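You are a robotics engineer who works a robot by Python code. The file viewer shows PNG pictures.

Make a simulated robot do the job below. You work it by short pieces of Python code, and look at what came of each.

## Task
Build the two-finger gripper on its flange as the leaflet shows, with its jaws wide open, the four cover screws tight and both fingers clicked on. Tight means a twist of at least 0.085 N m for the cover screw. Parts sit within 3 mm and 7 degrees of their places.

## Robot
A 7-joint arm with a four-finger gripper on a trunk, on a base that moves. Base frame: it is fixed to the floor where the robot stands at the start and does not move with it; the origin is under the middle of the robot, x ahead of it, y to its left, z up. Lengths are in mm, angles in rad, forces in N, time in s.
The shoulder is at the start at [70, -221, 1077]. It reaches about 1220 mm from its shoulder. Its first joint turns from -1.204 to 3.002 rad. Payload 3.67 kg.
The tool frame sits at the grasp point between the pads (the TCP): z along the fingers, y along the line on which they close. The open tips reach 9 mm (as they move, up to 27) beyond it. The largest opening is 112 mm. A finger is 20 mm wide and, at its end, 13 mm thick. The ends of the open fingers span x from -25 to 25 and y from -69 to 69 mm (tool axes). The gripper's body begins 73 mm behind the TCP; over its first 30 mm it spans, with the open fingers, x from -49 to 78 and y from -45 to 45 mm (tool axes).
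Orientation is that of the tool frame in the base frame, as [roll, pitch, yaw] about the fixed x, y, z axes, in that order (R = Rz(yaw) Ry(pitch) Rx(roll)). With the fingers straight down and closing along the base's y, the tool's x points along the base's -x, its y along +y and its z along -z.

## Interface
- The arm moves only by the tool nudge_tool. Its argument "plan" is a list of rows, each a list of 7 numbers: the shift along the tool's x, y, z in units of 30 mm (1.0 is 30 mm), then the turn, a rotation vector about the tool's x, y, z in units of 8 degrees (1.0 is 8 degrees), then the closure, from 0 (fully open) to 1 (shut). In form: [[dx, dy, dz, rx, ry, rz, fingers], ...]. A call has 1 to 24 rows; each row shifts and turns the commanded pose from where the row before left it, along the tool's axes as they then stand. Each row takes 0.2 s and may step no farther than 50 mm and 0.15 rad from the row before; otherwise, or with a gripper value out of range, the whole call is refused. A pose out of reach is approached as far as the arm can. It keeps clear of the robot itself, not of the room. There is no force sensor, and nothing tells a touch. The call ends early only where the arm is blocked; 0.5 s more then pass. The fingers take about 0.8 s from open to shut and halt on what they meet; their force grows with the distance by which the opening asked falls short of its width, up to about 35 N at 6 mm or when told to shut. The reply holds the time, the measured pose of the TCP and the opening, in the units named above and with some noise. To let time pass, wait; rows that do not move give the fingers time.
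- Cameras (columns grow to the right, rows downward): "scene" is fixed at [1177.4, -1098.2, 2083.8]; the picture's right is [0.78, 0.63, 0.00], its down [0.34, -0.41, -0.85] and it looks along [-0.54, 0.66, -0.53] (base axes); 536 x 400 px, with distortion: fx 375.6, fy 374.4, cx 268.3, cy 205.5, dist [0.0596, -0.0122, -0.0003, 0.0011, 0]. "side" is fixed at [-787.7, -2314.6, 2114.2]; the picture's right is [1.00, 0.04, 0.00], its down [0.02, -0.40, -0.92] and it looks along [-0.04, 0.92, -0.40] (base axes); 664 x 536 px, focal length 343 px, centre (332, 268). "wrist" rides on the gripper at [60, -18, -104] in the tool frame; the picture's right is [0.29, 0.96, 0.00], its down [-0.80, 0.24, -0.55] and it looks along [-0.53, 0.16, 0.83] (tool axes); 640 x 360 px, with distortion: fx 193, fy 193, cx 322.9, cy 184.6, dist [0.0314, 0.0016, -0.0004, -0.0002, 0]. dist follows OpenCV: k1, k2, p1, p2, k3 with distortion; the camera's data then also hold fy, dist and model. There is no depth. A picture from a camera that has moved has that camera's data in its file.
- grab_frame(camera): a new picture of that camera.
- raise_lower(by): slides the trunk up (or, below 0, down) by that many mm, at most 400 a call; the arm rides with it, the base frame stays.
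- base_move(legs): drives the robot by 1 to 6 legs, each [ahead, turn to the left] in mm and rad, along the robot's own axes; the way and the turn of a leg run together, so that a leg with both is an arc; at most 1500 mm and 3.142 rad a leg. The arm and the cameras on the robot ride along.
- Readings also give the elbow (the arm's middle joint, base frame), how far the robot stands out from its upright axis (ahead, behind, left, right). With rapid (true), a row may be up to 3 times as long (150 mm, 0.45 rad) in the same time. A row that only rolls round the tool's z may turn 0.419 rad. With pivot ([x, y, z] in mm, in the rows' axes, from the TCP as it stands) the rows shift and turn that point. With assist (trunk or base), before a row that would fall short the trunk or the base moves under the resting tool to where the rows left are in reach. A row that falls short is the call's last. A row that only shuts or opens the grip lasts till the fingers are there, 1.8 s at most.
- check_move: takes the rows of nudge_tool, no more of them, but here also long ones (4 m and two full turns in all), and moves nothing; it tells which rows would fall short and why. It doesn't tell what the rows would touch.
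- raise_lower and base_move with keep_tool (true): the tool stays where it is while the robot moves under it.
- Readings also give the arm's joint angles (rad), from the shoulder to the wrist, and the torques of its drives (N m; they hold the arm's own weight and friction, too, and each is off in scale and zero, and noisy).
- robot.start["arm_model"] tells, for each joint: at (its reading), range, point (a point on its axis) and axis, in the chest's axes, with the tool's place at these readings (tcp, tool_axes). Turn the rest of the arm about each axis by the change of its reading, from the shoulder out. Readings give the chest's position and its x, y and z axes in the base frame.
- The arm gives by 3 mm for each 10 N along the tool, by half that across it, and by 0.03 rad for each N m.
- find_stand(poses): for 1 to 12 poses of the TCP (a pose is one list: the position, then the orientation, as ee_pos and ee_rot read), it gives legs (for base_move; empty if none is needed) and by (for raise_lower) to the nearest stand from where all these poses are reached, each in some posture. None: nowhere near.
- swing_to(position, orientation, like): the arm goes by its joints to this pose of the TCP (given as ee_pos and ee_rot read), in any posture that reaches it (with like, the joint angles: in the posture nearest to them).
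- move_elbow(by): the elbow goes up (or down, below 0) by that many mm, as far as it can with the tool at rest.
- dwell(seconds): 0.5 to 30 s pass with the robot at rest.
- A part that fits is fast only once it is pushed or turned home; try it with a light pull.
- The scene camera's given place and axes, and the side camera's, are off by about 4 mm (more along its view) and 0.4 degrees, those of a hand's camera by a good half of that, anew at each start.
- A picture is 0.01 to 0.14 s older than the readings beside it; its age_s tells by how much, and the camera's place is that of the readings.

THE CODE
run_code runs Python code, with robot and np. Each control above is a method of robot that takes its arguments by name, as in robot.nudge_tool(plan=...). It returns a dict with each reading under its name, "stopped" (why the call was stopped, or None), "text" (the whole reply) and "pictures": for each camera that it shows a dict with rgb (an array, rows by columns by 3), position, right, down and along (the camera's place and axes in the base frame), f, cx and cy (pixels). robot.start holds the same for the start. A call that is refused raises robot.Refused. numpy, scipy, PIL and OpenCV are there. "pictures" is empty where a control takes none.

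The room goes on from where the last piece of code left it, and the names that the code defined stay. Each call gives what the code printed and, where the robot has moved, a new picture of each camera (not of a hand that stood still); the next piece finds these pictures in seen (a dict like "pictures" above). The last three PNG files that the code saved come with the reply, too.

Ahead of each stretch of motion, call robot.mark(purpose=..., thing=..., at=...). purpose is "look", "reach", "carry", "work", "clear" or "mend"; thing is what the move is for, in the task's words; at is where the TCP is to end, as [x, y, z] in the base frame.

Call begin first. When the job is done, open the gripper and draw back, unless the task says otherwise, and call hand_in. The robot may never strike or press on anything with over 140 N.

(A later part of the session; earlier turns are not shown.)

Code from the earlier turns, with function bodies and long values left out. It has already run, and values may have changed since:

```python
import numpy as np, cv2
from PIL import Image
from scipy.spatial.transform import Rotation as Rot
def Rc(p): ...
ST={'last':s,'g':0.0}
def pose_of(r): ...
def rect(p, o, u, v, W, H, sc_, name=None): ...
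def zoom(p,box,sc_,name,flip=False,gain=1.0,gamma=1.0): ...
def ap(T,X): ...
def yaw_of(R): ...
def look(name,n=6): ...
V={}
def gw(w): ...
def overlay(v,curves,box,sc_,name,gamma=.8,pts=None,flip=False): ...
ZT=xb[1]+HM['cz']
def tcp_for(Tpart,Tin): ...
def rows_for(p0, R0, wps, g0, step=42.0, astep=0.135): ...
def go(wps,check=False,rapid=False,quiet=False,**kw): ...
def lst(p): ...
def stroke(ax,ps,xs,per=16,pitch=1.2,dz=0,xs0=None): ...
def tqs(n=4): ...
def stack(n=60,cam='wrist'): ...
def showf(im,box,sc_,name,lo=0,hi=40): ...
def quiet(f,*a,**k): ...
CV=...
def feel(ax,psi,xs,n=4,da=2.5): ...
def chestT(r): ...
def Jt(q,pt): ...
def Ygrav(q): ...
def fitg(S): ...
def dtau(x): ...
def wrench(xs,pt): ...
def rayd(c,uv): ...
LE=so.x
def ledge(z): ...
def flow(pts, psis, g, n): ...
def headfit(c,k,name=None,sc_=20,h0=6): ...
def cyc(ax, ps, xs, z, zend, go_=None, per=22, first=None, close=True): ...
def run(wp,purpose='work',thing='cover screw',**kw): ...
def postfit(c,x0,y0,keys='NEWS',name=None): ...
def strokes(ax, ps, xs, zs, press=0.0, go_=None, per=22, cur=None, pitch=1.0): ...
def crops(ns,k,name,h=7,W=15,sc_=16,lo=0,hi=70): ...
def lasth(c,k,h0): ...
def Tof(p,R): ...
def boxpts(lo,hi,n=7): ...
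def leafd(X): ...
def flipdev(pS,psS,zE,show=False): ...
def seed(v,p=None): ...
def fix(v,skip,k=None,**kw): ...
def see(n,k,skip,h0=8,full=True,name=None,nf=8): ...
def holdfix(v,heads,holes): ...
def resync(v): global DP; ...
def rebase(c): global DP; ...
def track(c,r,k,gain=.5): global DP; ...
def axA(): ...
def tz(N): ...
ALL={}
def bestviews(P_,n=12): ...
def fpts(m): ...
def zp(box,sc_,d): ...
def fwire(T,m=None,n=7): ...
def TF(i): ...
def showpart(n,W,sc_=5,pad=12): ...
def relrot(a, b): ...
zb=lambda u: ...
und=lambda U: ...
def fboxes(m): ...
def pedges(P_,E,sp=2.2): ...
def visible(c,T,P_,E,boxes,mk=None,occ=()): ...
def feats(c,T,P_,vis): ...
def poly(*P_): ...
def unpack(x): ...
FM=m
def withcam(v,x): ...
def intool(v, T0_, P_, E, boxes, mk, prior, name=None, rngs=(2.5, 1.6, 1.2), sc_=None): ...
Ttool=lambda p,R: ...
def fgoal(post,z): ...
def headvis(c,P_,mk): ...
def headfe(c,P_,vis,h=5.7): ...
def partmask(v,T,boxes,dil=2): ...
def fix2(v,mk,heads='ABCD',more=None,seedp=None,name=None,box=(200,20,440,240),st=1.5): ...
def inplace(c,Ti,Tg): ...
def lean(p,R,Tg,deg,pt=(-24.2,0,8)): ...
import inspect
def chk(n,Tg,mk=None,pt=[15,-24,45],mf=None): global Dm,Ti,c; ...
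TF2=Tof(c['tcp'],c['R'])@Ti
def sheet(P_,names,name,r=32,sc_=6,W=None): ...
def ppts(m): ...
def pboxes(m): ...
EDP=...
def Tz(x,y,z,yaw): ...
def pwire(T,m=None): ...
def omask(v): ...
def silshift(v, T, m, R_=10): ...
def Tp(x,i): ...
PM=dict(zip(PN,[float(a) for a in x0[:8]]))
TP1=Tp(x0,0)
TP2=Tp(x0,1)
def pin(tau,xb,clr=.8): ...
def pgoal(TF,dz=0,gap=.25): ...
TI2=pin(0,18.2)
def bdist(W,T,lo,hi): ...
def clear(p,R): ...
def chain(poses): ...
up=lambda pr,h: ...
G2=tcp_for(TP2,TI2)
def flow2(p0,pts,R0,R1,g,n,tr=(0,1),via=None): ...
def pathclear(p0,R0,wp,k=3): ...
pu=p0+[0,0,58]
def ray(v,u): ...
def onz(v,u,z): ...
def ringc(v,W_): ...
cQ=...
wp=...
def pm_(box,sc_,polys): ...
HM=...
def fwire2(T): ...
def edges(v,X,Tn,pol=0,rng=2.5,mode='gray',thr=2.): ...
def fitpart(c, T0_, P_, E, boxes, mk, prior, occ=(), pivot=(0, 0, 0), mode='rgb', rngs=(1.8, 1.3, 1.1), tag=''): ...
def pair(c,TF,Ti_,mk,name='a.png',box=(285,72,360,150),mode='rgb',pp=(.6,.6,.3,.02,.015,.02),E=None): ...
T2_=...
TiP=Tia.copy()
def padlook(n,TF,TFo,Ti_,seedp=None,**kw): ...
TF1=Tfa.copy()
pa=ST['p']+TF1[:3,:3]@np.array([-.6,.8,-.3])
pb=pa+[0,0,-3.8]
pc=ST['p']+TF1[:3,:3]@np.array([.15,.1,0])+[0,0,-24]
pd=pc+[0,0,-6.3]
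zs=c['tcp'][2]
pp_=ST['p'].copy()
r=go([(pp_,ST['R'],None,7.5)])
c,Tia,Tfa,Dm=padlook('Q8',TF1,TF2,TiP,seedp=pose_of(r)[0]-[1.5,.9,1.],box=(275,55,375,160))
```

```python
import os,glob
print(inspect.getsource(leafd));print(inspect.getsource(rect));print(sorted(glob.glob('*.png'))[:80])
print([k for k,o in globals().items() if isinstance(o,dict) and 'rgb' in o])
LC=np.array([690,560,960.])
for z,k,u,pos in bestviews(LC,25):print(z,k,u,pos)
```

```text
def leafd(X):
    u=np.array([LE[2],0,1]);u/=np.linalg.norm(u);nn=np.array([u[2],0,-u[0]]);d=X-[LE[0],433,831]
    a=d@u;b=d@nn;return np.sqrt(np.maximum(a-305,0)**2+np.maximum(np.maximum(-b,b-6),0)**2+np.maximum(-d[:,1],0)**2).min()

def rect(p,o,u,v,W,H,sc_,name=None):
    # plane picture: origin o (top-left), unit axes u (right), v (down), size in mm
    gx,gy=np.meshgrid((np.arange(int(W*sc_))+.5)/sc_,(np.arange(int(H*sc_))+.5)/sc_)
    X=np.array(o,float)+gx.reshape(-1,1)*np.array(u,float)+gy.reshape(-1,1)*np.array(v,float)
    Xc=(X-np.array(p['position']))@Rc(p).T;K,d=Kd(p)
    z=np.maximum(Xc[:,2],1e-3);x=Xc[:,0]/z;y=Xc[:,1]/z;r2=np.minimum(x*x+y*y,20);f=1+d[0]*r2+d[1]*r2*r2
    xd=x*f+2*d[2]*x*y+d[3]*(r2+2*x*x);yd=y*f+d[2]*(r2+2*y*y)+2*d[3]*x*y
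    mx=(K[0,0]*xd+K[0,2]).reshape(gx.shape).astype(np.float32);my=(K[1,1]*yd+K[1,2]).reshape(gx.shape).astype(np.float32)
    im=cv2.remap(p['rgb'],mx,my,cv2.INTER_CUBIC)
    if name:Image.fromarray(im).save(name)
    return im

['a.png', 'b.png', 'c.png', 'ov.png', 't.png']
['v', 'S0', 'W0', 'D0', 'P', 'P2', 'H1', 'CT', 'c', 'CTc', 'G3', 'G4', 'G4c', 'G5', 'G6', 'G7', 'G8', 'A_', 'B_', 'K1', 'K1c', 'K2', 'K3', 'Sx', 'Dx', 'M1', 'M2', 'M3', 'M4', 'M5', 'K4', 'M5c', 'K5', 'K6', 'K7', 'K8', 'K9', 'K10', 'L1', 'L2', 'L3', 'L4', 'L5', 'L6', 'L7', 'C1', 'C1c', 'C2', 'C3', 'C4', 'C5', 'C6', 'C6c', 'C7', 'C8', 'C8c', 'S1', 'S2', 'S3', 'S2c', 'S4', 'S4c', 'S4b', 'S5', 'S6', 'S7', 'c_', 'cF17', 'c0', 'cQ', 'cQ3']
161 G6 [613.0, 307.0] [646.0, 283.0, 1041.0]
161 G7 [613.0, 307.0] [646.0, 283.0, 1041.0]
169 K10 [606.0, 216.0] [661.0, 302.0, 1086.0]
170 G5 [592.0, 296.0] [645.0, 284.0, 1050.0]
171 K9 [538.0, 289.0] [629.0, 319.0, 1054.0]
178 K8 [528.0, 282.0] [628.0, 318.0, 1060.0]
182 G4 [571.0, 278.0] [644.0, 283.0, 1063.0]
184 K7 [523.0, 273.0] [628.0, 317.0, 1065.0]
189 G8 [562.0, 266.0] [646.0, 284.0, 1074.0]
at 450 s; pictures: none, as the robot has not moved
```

```python
u_=np.array([LE[2],0,1]);u_/=np.linalg.norm(u_);top=np.array([LE[0],433,831])+u_*305
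for k in('P','P2','H1'):print(k,ALL[k]['position'].round(0),Rc(ALL[k])[2].round(2))
ims=[]
for k,f in(('P','a.png'),('P2','b.png'),('H1','c.png')):
    Image.fromarray(ALL[k]['rgb']).resize((1600,900),Image.LANCZOS).save(f)
```

```text
P [ 457.  639. 1108.] [ 0.96  0.   -0.28]
P2 [ 562.  505. 1103.] [ 0.96  0.01 -0.28]
H1 [ 648.  309. 1074.] [ 0.55  0.11 -0.83]
at 450 s; pictures: a.png, b.png, c.png
```

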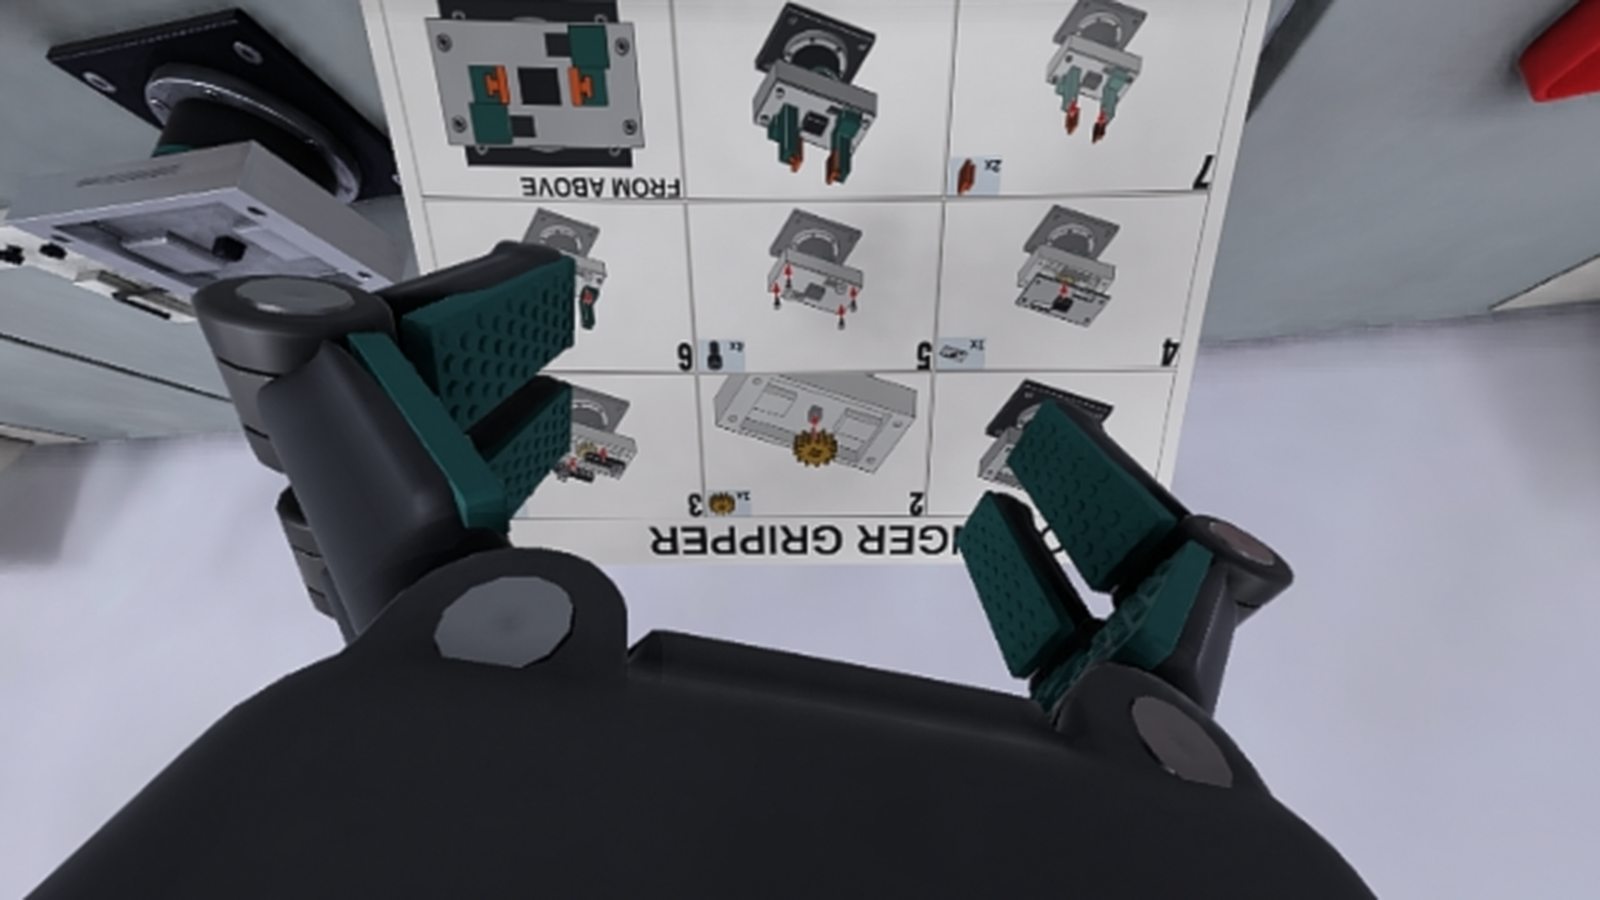

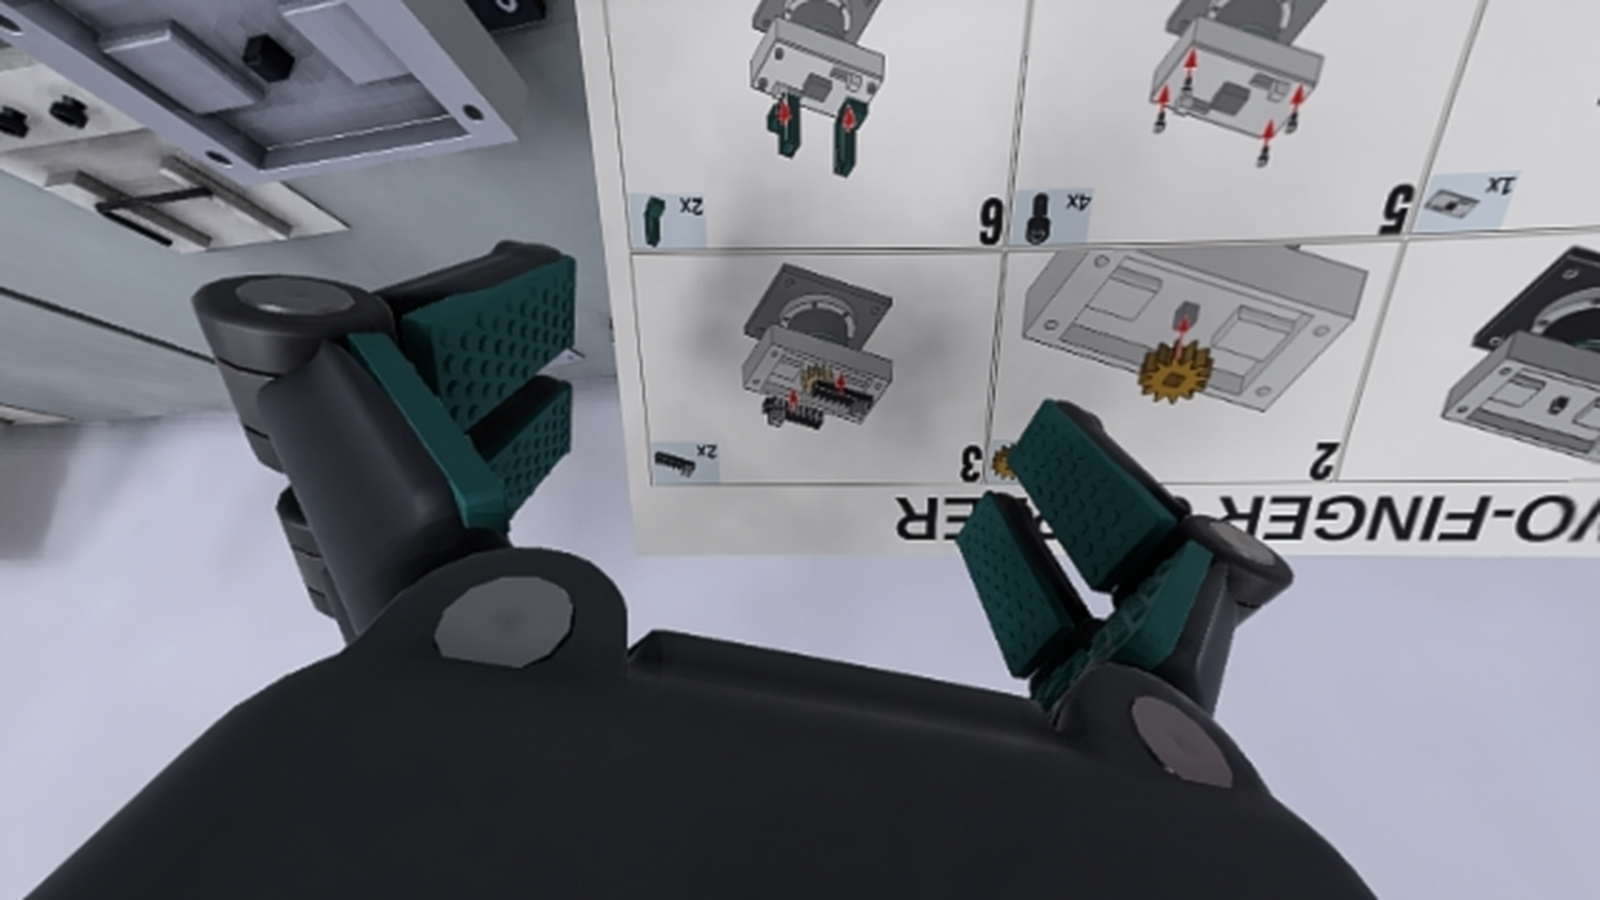

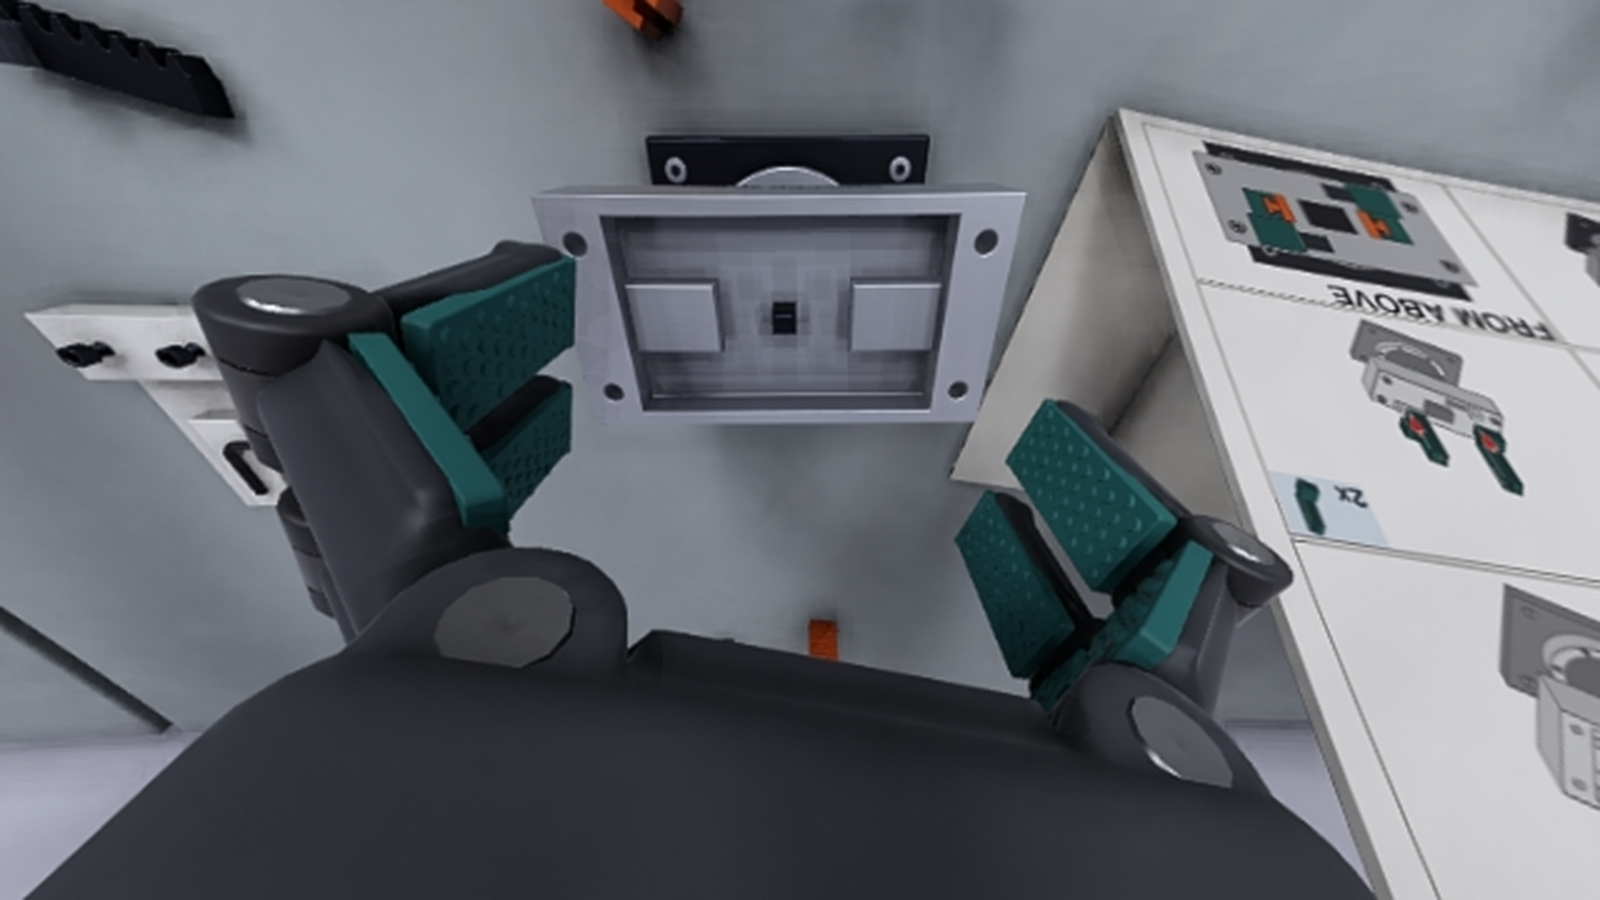

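```python
for k in('Q4','Q5','Q7','Q8'):
    cc=CV[k];d=silshift(cc,TP2,PM);T_=TP2.copy();T_[:3,3]-=d
    T_,W,u=quiet(fitpart,cc,T_,ppts(PM),EDP,pboxes(PM),None,np.array([3,3,3,.002,.002,.03]),pivot=(0,0,17),mode='rb')
    o=cc['position'];P_=T_[:3,3];P_=o+(P_-o)*(ZT-o[2])/(P_[2]-o[2]);print(k,T_[:3,3].round(1),P_.round(1),round(np.degrees(np.arctan2(T_[1,0],T_[0,0])),1))
G2=tcp_for(TP2,TI2)
pdn=ST['p'].copy();pdn[2]=zs-1.2;pu=pdn+[0,0,15]
wp=flow2(pu,[pu+[40,8,10],np.array([870,360,985.]),G2[0]+[-8,-2,32],G2[0]+[0,0,2.5]],ST['R'],G2[1],gw(37),12,tr=(.03,.95))
pathclear(pu,ST['R'],wp)
```

```text
Traceback (most recent call last):
  File "code214", line 2, in <module>
    cc=CV[k];d=silshift(cc,TP2,PM);T_=TP2.copy();T_[:3,3]-=d
       ~~^^^
KeyError: 'Q4'
at 450 s; pictures: none, as the robot has not moved
```

```python
for k in('Q5','Q7','Q8'):
    cc=CV[k];d=silshift(cc,TP2,PM);T_=TP2.copy();T_[:3,3]-=d
    T_,W,u=quiet(fitpart,cc,T_,ppts(PM),EDP,pboxes(PM),None,np.array([3,3,3,.002,.002,.03]),pivot=(0,0,17),mode='rb')
    o=cc['position'];P_=T_[:3,3];P_=o+(P_-o)*(ZT-o[2])/(P_[2]-o[2]);print(k,T_[:3,3].round(1),P_.round(1),round(np.degrees(np.arctan2(T_[1,0],T_[0,0])),1))
G2=tcp_for(TP2,TI2)
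pdn=ST['p'].copy();pdn[2]=zs-1.2;pu=pdn+[0,0,15]
wp=flow2(pu,[pu+[40,8,10],np.array([870,360,985.]),G2[0]+[-8,-2,32],G2[0]+[0,0,2.5]],ST['R'],G2[1],gw(37),12,tr=(.03,.95))
pathclear(pu,ST['R'],wp)
```

```text
Q5 [971.9 384.9 819. ] [970.9 384.4 820.3] -88.0
Q7 [971.6 384.4 819. ] [970.5 383.9 820.3] -88.5
Q8 [971.4 384.6 820.1] [971.2 384.5 820.3] -87.6
[ 718.  311. 1040.] 21 0.08 {'cam': [146, 207, 150], 'body': [110, 174, 62], 'fing': [15, 77, 85]}
[ 740.  316. 1042.] 23 0.13 {'cam': [154, 213, 142], 'body': [116, 181, 51], 'fing': [23, 83, 75]}
[ 766.  324. 1038.] 27 0.13 {'cam': [162, 215, 134], 'body': [115, 179, 40], 'fing': [25, 81, 65]}
[ 795.  334. 1027.] 33 0.13 {'cam': [173, 216, 128], 'body': [107, 169, 35], 'fing': [35, 72, 60]}
[ 825.  344. 1012.] 35 0.13 {'cam': [186, 221, 128], 'body': [105, 157, 38], 'fing': [59, 70, 62]}
[853. 355. 996.] 34 0.13 {'cam': [200, 230, 133], 'body': [106, 149, 46], 'fing': [78, 76, 75]}
[877. 362. 980.] 30 0.13 {'cam': [216, 237, 145], 'body': [114, 145, 59], 'fing': [97, 92, 92]}
[901. 369. 961.] 31 0.13 {'cam': [235, 245, 161], 'body': [127, 145, 74], 'fing': [119, 112, 113]}
[923. 375. 939.] 31 0.13 {'cam': [253, 256, 181], 'body': [145, 147, 93], 'fing': [144, 137, 138]}
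[939. 380. 918.] 27 0.13 {'cam': [265, 266, 200], 'body': [154, 154, 114], 'fing': [166, 159, 163]}
[947. 382. 898.] 21 0.13 {'cam': [275, 273, 215], 'body': [162, 160, 131], 'fing': [182, 176, 181]}
[951. 383. 879.] 19 0.05 {'cam': [279, 271, 226], 'body': [168, 165, 143], 'fing': [192, 186, 194]}
at 450 s; pictures: none, as the robot has not moved
```

```python
TP2=Tz(970.7,384.1,ZT,-88.2);G2=tcp_for(TP2,TI2)
wp=flow2(pu,[pu+[40,6,10],np.array([870,355,985.]),G2[0]+[-8,-2,32],G2[0]+[0,0,2.5]],ST['R'],G2[1],gw(37),12,tr=(.03,.95))
robot.mark(purpose='work',thing='pad',at=lst([697.9,307.6,zs]))
r=go([(pdn,ST['R'],None)])
robot.mark(purpose='clear',thing='pad',at=lst(pu))
r=go([(pdn,ST['R'],gw(37)),(pu,ST['R'],None)])
v=quiet(look,'Q9');zoom(v,(270,55,390,175),8,'b.png',gamma=.65)
robot.mark(purpose='reach',thing='pad',at=lst(G2[0]))
r=go(wp,astep=.145,step=45)
v=look('R1',10)
zoom(v,(260,60,400,200),8,'a.png',gamma=.65)
```

```text
1 rows; err [ 1.82 -0.26  3.89] rot err [-0.05  0.19  0.37]
t 450.0 pos [ 700.2  307.5 1021.2] rot [-3.138, -0.109, -1.359] w 22.1 stop None q [2.187, 0.572, 1.15, 1.937, -1.115, -1.461, -0.028] tq [56.53, -6.86, 7.79, -13.99, -0.06, -0.45, 0.09]
2 rows; err [ 2.02 -0.36  1.29] rot err [-0.02  0.08  0.38]
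t 451.1 pos [ 700.4  307.4 1033.6] rot [-3.136, -0.109, -1.359] w 36.7 stop None q [2.199, 0.572, 1.162, 1.925, -1.098, -1.482, -0.038] tq [57.76, -6.95, 8.46, -13.56, -0.18, -0.3, 0.27]
12 rows; err [-1.01  3.27 -0.67] rot err [-0.1   0.17  0.15]
t 454.0 pos [951.5 386.8 878.4] rot [3.14, 0.003, 0.034] w 36.7 stop None q [1.803, 0.496, 1.229, 1.319, -1.312, -1.407, -1.859] tq [76.02, -4.14, 10.26, -9.53, -0.18, -0.3, 0.15]
R1 cam-tcp [953.87 388.31 878.72] yaw -178.08 tilt [-0.04  0.06] | -read [2.37 1.51 0.32] | -cmd [ 1.36  4.78 -0.35]
at 454 s; pictures: scene, wrist, side, b.png, a.png
```

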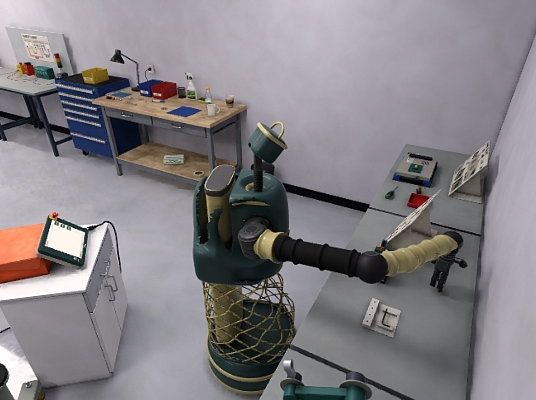

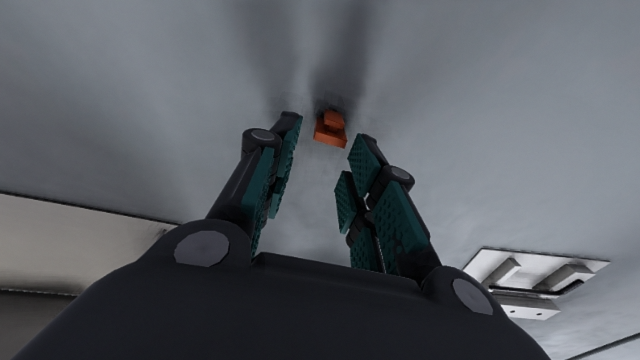

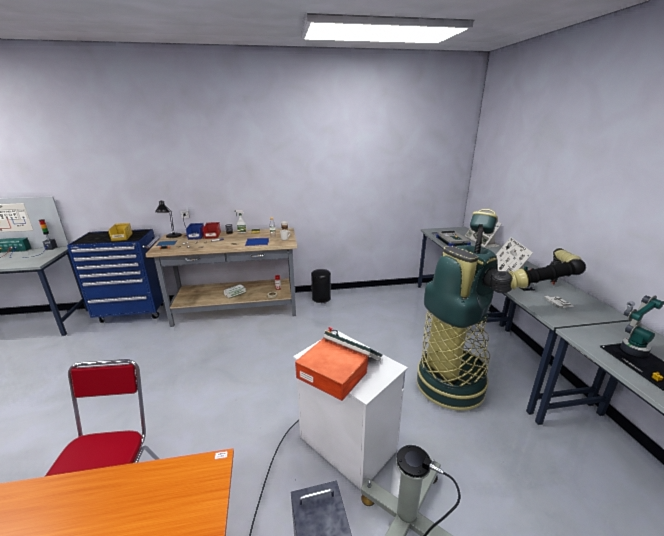

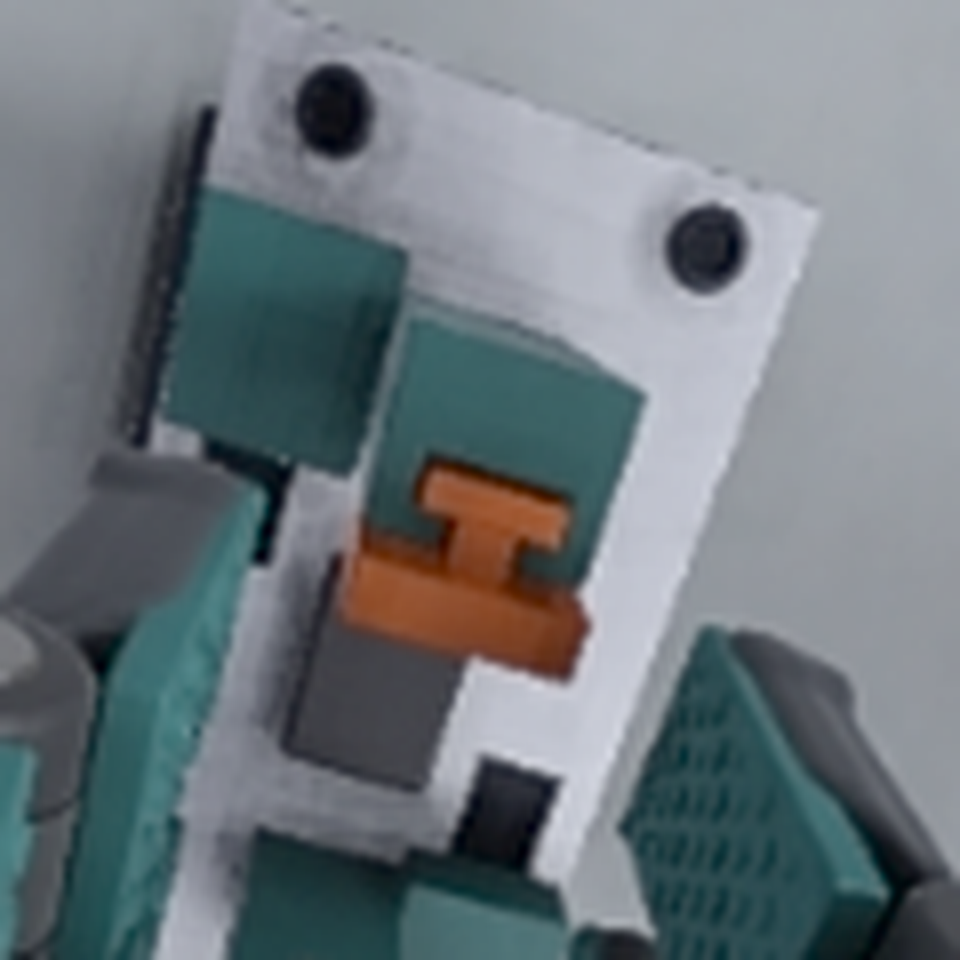

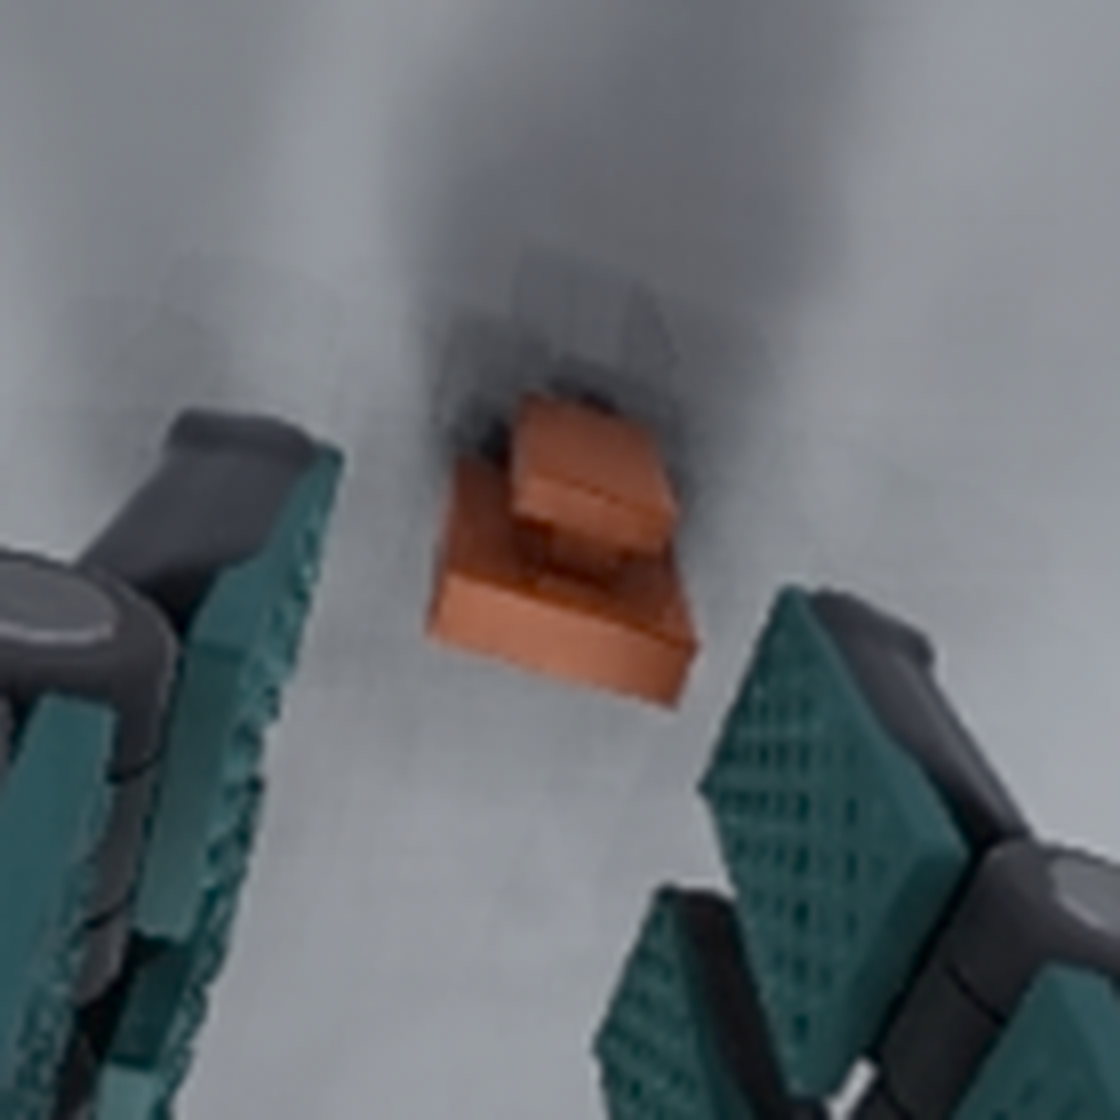

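```python
v=V['R1'];c0=withcam(v,np.r_[silshift(v,TP2,PM)*[1,1,0],0,0,0]);c0=withcam(c0,np.r_[silshift(c0,TP2,PM)*[1,1,0],0,0,0])
for mode in('rb','rgb'):
    for sz in(.3,3):
        T_,W,u=quiet(fitpart,c0,TP2,ppts(PM),EDP,pboxes(PM),None,np.array([3,3,sz,.002,.002,.03]),pivot=(0,0,31),mode=mode)
        Tr=np.linalg.inv(Tof(c0['tcp'],c0['R']))@T_;print(mode,sz,Tr[:3,3].round(2),np.degrees(Rot.from_matrix(TI2[:3,:3].T@Tr[:3,:3]).as_rotvec()).round(2),'want',TI2[:3,3].round(2))
        if sz<1:TrR=Tr
overlay(c0,W,(300,100,360,160),14,'a.png',gamma=.7,pts=u)
for mode in('rb','rgb'):
    T_,W,u=quiet(fitpart,cQ,TP1,ppts(PM),EDP,pboxes(PM),None,np.array([3,3,3,.002,.002,.03]),pivot=(0,0,31),mode=mode);print('pad 1 check',mode,(T_[:3,3]-TP1[:3,3]).round(2))
```

```text
rb 0.3 [19.01  2.58 58.04] [ 0.09 -0.05  0.44] want [18.2   0.   56.23]
rb 3 [19.6   2.14 56.03] [ 0.01 -0.03  0.39] want [18.2   0.   56.23]
rgb 0.3 [18.71  2.85 58.28] [ 0.12 -0.06  0.45] want [18.2   0.   56.23]
rgb 3 [18.95  2.68 57.52] [ 0.11 -0.06  0.43] want [18.2   0.   56.23]
pad 1 check rb [-0.05  0.18 -0.16]
pad 1 check rgb [-0.01  0.19  0.17]
at 454 s; pictures: a.png
```

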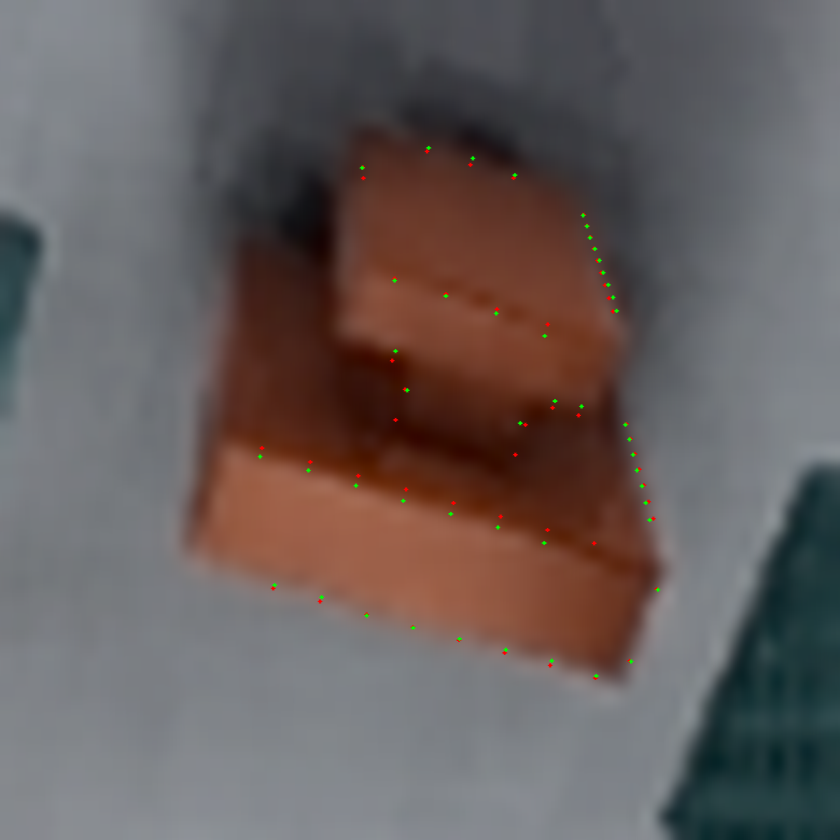

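```python
Tt=TP2@np.linalg.inv(TrR);ST['p']=Tt[:3,3].copy();print(ST['p'])
pg=ST['p']+ST['R']@np.array([.5,2.6,2.1])
robot.mark(purpose='reach',thing='pad',at=lst(pg))
r=go([(pg,ST['R'],None),(pg,ST['R'],1.0)])
v=look('R2',10);v=look('R3',10)
Tp_,W,u=fitpart(v,Tof(v['tcp'],v['R'])@TI2,ppts(PM),EDP,pboxes(PM),HM,np.array([1.5,1.5,.3,.005,.01,.02]),pivot=(0,-3,31));TiP=np.linalg.inv(Tof(v['tcp'],v['R']))@Tp_;print(TiP[:3,3])
overlay(v,W,(290,95,370,165),13,'a.png',gamma=.6,pts=u)
pH,RH_=tcp_for(pgoal(T2_,PM['RH']+3.0),TiP);print(pH,yaw_of(RH_))
```

```text
[952.05 386.45 878.66]
2 rows; err [ 0.66 -0.07  1.14] rot err [0.03 0.06 0.09]
t 454.9 pos [953.3 383.8 877.7] rot [-3.141, 0.001, 0.033] w 21.9 stop None q [1.805, 0.503, 1.227, 1.328, -1.314, -1.403, -1.859] tq [75.39, -4.73, 10.09, -9.26, -0.02, -0.3, 0.05]
R2 cam-tcp [953.85 383.97 876.61] yaw -178.08 tilt [0.17 0.04] | -read [ 0.55  0.17 -1.09] | -cmd [1.21 0.1  0.05]
R3 cam-tcp [953.85 383.97 876.61] yaw -178.08 tilt [0.17 0.04] | -read [ 0.55  0.17 -1.09] | -cmd [1.21 0.1  0.05]
 d [ 0.08 -0.2   0.09] [ 0.07 -0.16  0.11] sd [0.13 0.1  0.28] [0.2  0.42 0.46] [('Tfl-Tfr', 8, -0.02), ('Tbr-Tbl', 1, 0.13), ('Tbr-Bbr', 6, 0.11), ('Tbl-Bbl', 0, None), ('Hbl-Hbr', 4, -0.01), ('Hbl-Gbl', 2, 0.38), ('Hbr-Gbr', 9, -0.19), ('Gbl-Gbr', 3, -0.04), ('Sfl-Sbl', 0, None), ('Sfr-Sbr', 2, -0.12), ('Hfl-Sbl', 1, 0.07), ('Hfr-Sbr', 2, -0.3)]
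[18.04  0.16 56.14]
[ 697.49  321.08 1051.34] -78.36226028675773
at 455 s; pictures: scene, wrist, side, a.png
```

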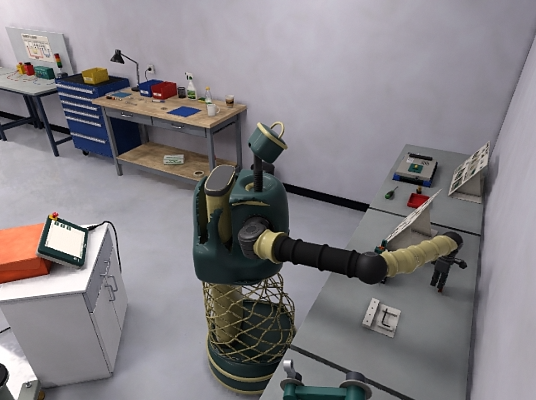

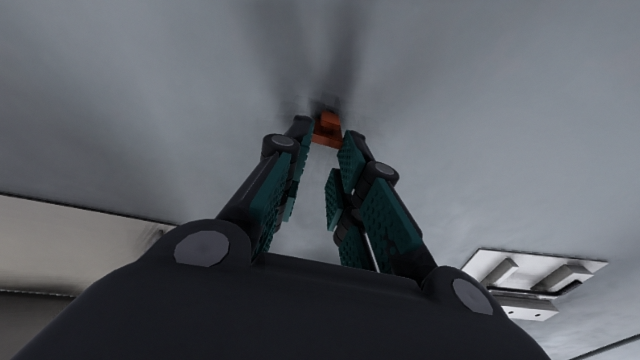

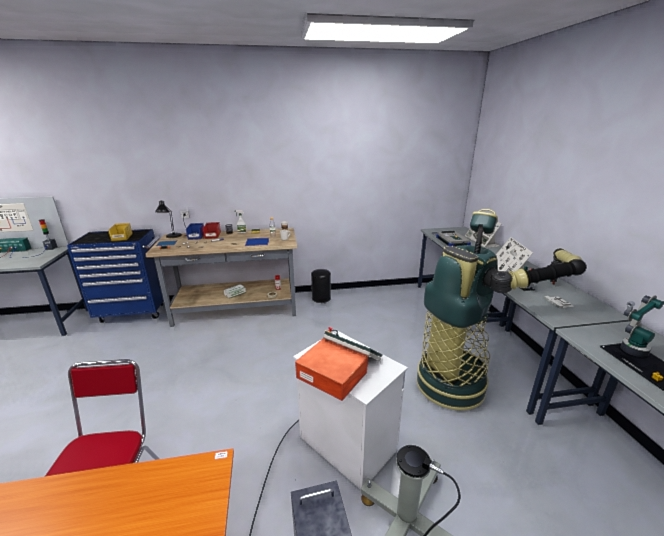

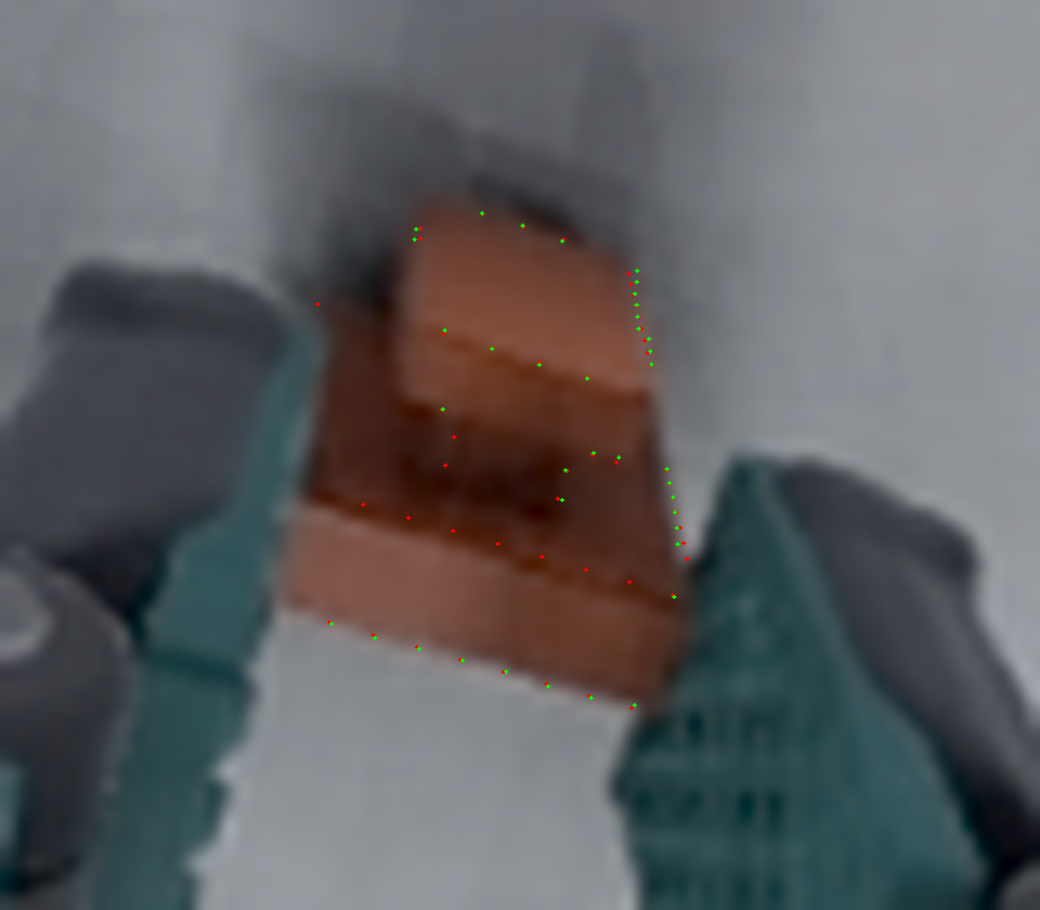

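```python
TF2=T2_.copy()
wp=flow2(ST['p'],[ST['p']+[-2,-1,16],np.array([915,355,965.]),np.array([810,322,1048.]),pH+[28,2,12],pH],ST['R'],RH_,None,14,tr=(.08,.97))
pathclear(ST['p'],ST['R'],wp)
TPa=pgoal(TF1)
print([round(float(min(bdist(ap(Tof(w[0],w[1])@TiP,np.vstack([boxpts(lo,hi,3) for lo,hi in pboxes(PM)])),T,lo,hi) for T,bx in((TF1,fboxes(FM)),(TF2,fboxes(FM)),(TPa,pboxes(PM))) for lo,hi in bx))) for w in wp])
rows=rows_for(ST['p'],ST['R'],wp+[(pH-[0,0,32],RH_,None)],1.0,step=45,astep=.145)[0];print(len(rows),robot.check_move(plan=rows)['text'])
```

```text
[951. 383. 892.] 15 0.0 {'cam': [281, 272, 227], 'body': [172, 168, 143], 'fing': [195, 190, 194]}
[945. 378. 912.] 21 0.12 {'cam': [280, 271, 210], 'body': [172, 170, 126], 'fing': [192, 187, 177]}
[934. 368. 935.] 27 0.14 {'cam': [270, 264, 188], 'body': [173, 168, 108], 'fing': [184, 173, 155]}
[920. 358. 957.] 28 0.14 {'cam': [256, 258, 166], 'body': [162, 164, 97], 'fing': [167, 153, 136]}
[905. 350. 978.] 27 0.14 {'cam': [242, 253, 145], 'body': [149, 163, 95], 'fing': [145, 134, 119]}
[885. 340. 999.] 31 0.14 {'cam': [228, 248, 123], 'body': [139, 164, 96], 'fing': [122, 116, 108]}
[ 861.  331. 1020.] 33 0.14 {'cam': [215, 238, 100], 'body': [134, 169, 85], 'fing': [103, 103, 94]}
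[ 836.  325. 1037.] 31 0.14 {'cam': [200, 231, 74], 'body': [132, 177, 66], 'fing': [87, 97, 80]}
[ 811.  322. 1048.] 27 0.14 {'cam': [184, 226, 58], 'body': [132, 187, 56], 'fing': [66, 96, 74]}
[ 785.  322. 1055.] 26 0.14 {'cam': [173, 223, 55], 'body': [134, 196, 55], 'fing': [50, 97, 74]}
[ 758.  323. 1060.] 27 0.14 {'cam': [167, 222, 59], 'body': [137, 202, 65], 'fing': [44, 101, 77]}
[ 734.  323. 1063.] 25 0.14 {'cam': [166, 225, 63], 'body': [142, 206, 73], 'fing': [42, 106, 83]}
[ 714.  323. 1061.] 20 0.14 {'cam': [165, 225, 79], 'body': [142, 206, 69], 'fing': [41, 105, 81]}
[ 697.  321. 1051.] 19 0.08 {'cam': [157, 216, 98], 'body': [132, 196, 70], 'fing': [31, 96, 80]}
[243, 234, 220, 203, 184, 160, 135, 112, 95, 74, 47, 24, 13, 3]
15 every row is in reach
at 455 s; pictures: scene, wrist, side
```

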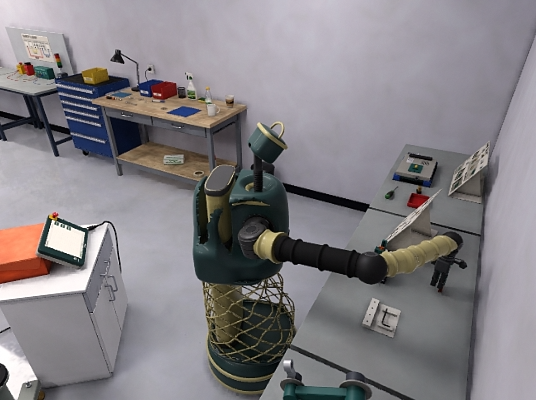

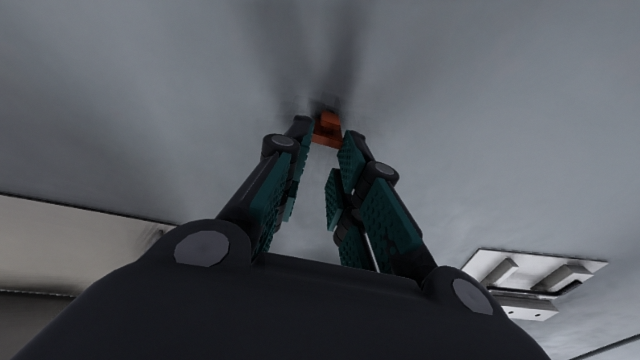

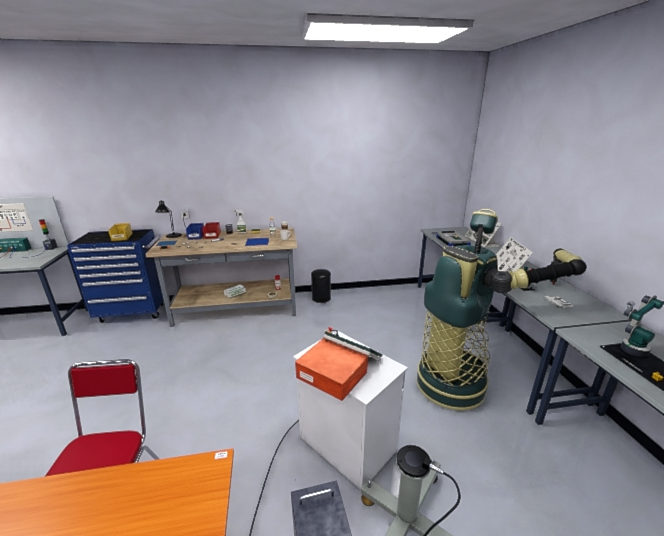

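```python
wp[-1]=(pH+[1.5,0,3.5],RH_,None);wp.append((pH,RH_,None))
robot.mark(purpose='carry',thing='pad',at=lst(pH))
r=go(wp,astep=.145,step=45)
v=look('R4',10)
zoom(v,(260,60,400,200),8,'a.png',gamma=.65)
```

```text
15 rows; err [ 3.21 -1.78  0.26] rot err [0.07 0.16 0.  ]
t 458.8 pos [ 700.7  319.3 1051.6] rot [-3.136, 0.004, 1.774] w 21.9 stop None q [1.593, 0.59, 1.984, 1.908, -1.396, -1.97, -3.009] tq [63.4, -2.62, 9.64, -5.0, 0.19, -0.29, 0.15]
R4 cam-tcp [ 699.95  319.53 1050.96] yaw -78.37 tilt [-0.32 -0.24] | -read [-0.75  0.23 -0.64] | -cmd [ 2.46 -1.55 -0.38]
at 459 s; pictures: scene, wrist, side, a.png
```

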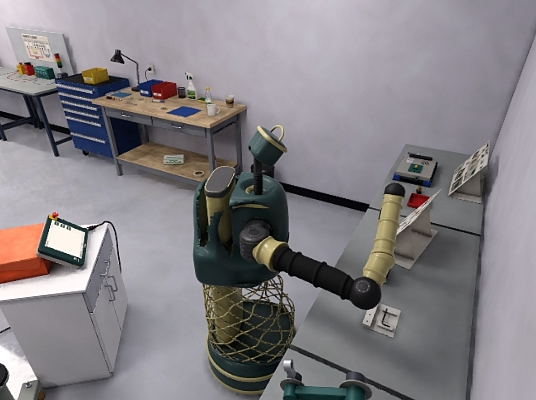

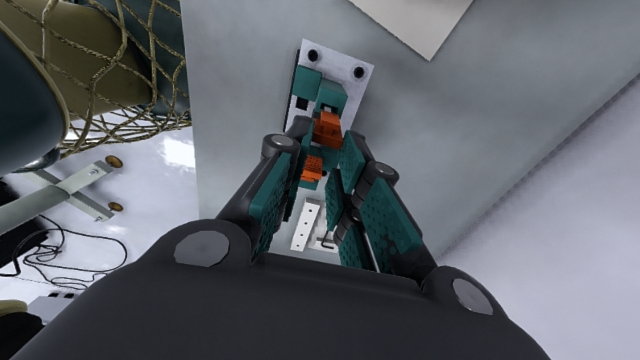

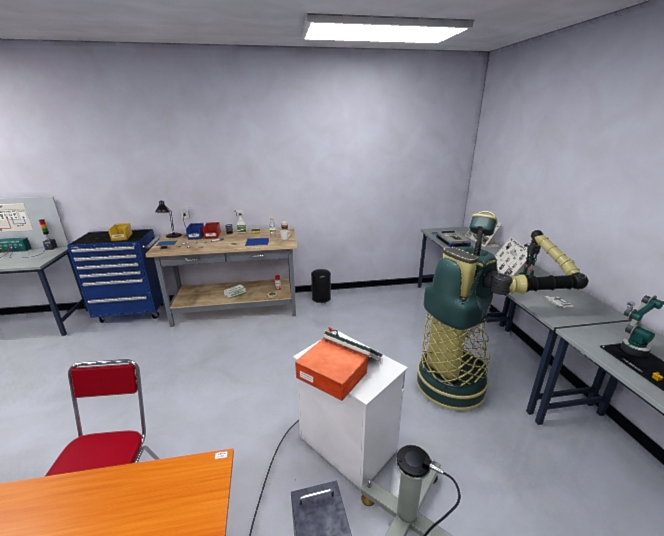

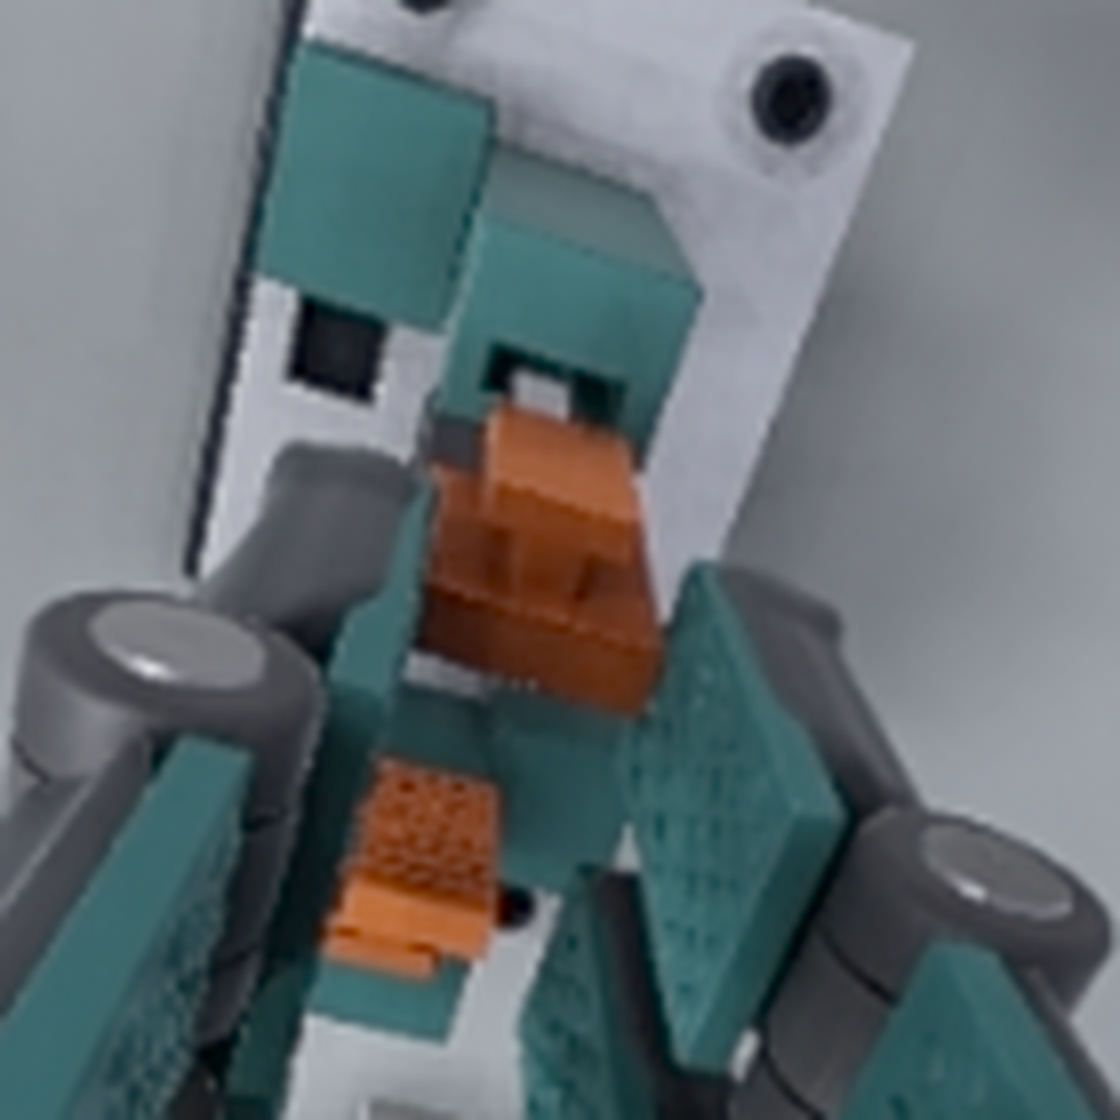

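```python
print(r['text'])
def padfit(v,TF,TFo,Ti_,sp,**kw):
    c0=seed(v,sp);Tpad=Tof(c0['tcp'],c0['R'])@Ti_
    MK=np.maximum.reduce([cv2.dilate(HM,np.ones((3,3),np.uint8)),partmask(c0,Tpad,pboxes(PM)),partmask(c0,TF,fboxes(FM)),partmask(c0,TFo,fboxes(FM)),partmask(c0,pgoal(TFo),pboxes(PM))])
    c=fix2(v,MK,seedp=sp,name='b.png',box=(260,30,400,220));return (c,)+pair(c,TF,Ti_,HM,**kw)
c,Tia,Tfa,Dm=padfit(V['R4'],TF2,TF1,TiP,V['R4']['tcp']-[1.3,1.2,.3],box=(285,60,365,155));CV['R4']=c
```

```text
time_s: 458.8
ee_pos: [700.7, 319.3, 1051.6]
ee_rot: [-3.136, 0.004, 1.774]
gripper_width: 21.9
joint angles: [1.593, 0.59, 1.984, 1.908, -1.396, -1.97, -3.009]
joint torques: [63.4, -2.62, 9.64, -5.0, 0.19, -0.29, 0.15]
elbow: [811.0, -108.5, 1084.8]
joints allow a turn about the tool's z of: [6.109, 0.0]
trunk travel left (down, up): [-521.0, 319.0]
robot x, y, heading: [111.8, 33.5, 0.547]
stands out: [703.0, 280.0, 300.0, 572.0]
chest position: [115.9, 32.1, 1058.6]
chest axes: [[0.8531, 0.5217, -0.0005], [-0.5217, 0.8531, 0.0003], [0.0006, 0.0, 1.0]]
tcp [ 699.86  317.14 1049.8 ] yaw -78.32 tilt [-0.32 -0.26] tcp-cmd [ 2.37 -3.94 -1.54] sd [0.34 0.33 0.32] n 133
pad d [-0.37 -0.07 -0.03] [ 0.36 -1.13 -0.04] sd [0.12 0.11 0.28] [0.29 0.41 0.5 ] [('Tfl-Tfr', 8, 0.26), ('Tbr-Tbl', 7, 0.54), ('Tbr-Bbr', 8, -0.0), ('Tbl-Bbl', 1, 0.66), ('Hbl-Hbr', 3, -0.13), ('Hbl-Gbl', 0, None), ('Hbr-Gbr', 8, -0.14), ('Gbl-Gbr', 3, -0.16), ('Sfl-Sbl', 2, 0.3), ('Sfr-Sbr', 2, 0.38), ('Hfl-Sbl', 1, 0.33), ('Hfr-Sbr', 2, -0.38)]
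finger d [-0.11  0.26  0.08] [0.33 0.12 0.43] sd [0.07 0.07 0.15] [0.09 0.1  0.24] [('Tfl-Sl', 2, -0.05), ('Tfr-Tbr', 6, -0.12), ('Tbr-Tbl', 8, -0.13), ('Tbr-Bbr', 9, 0.02), ('Bbr-Bbl', 8, -0.23), ('Ffl-Ffr', 8, -0.05), ('Ffl-Fbl', 9, 0.05), ('Sr-Zr', 2, -0.16), ('Zl-Zr', 2, -0.1), ('Hbl-Hbr', 6, -0.32), ('Hbl-Hfl', 2, -0.07), ('Hbr-Hfr', 2, -0.2), ('Hfl-Ll', 1, -0.29)]
pad from its seat [ 1.58 -4.33 29.21] head bottom [ 1.62 -4.33 29.23] deg [ 0.17 -1.07 -0.42]
at 459 s; pictures: b.png, a.png
```

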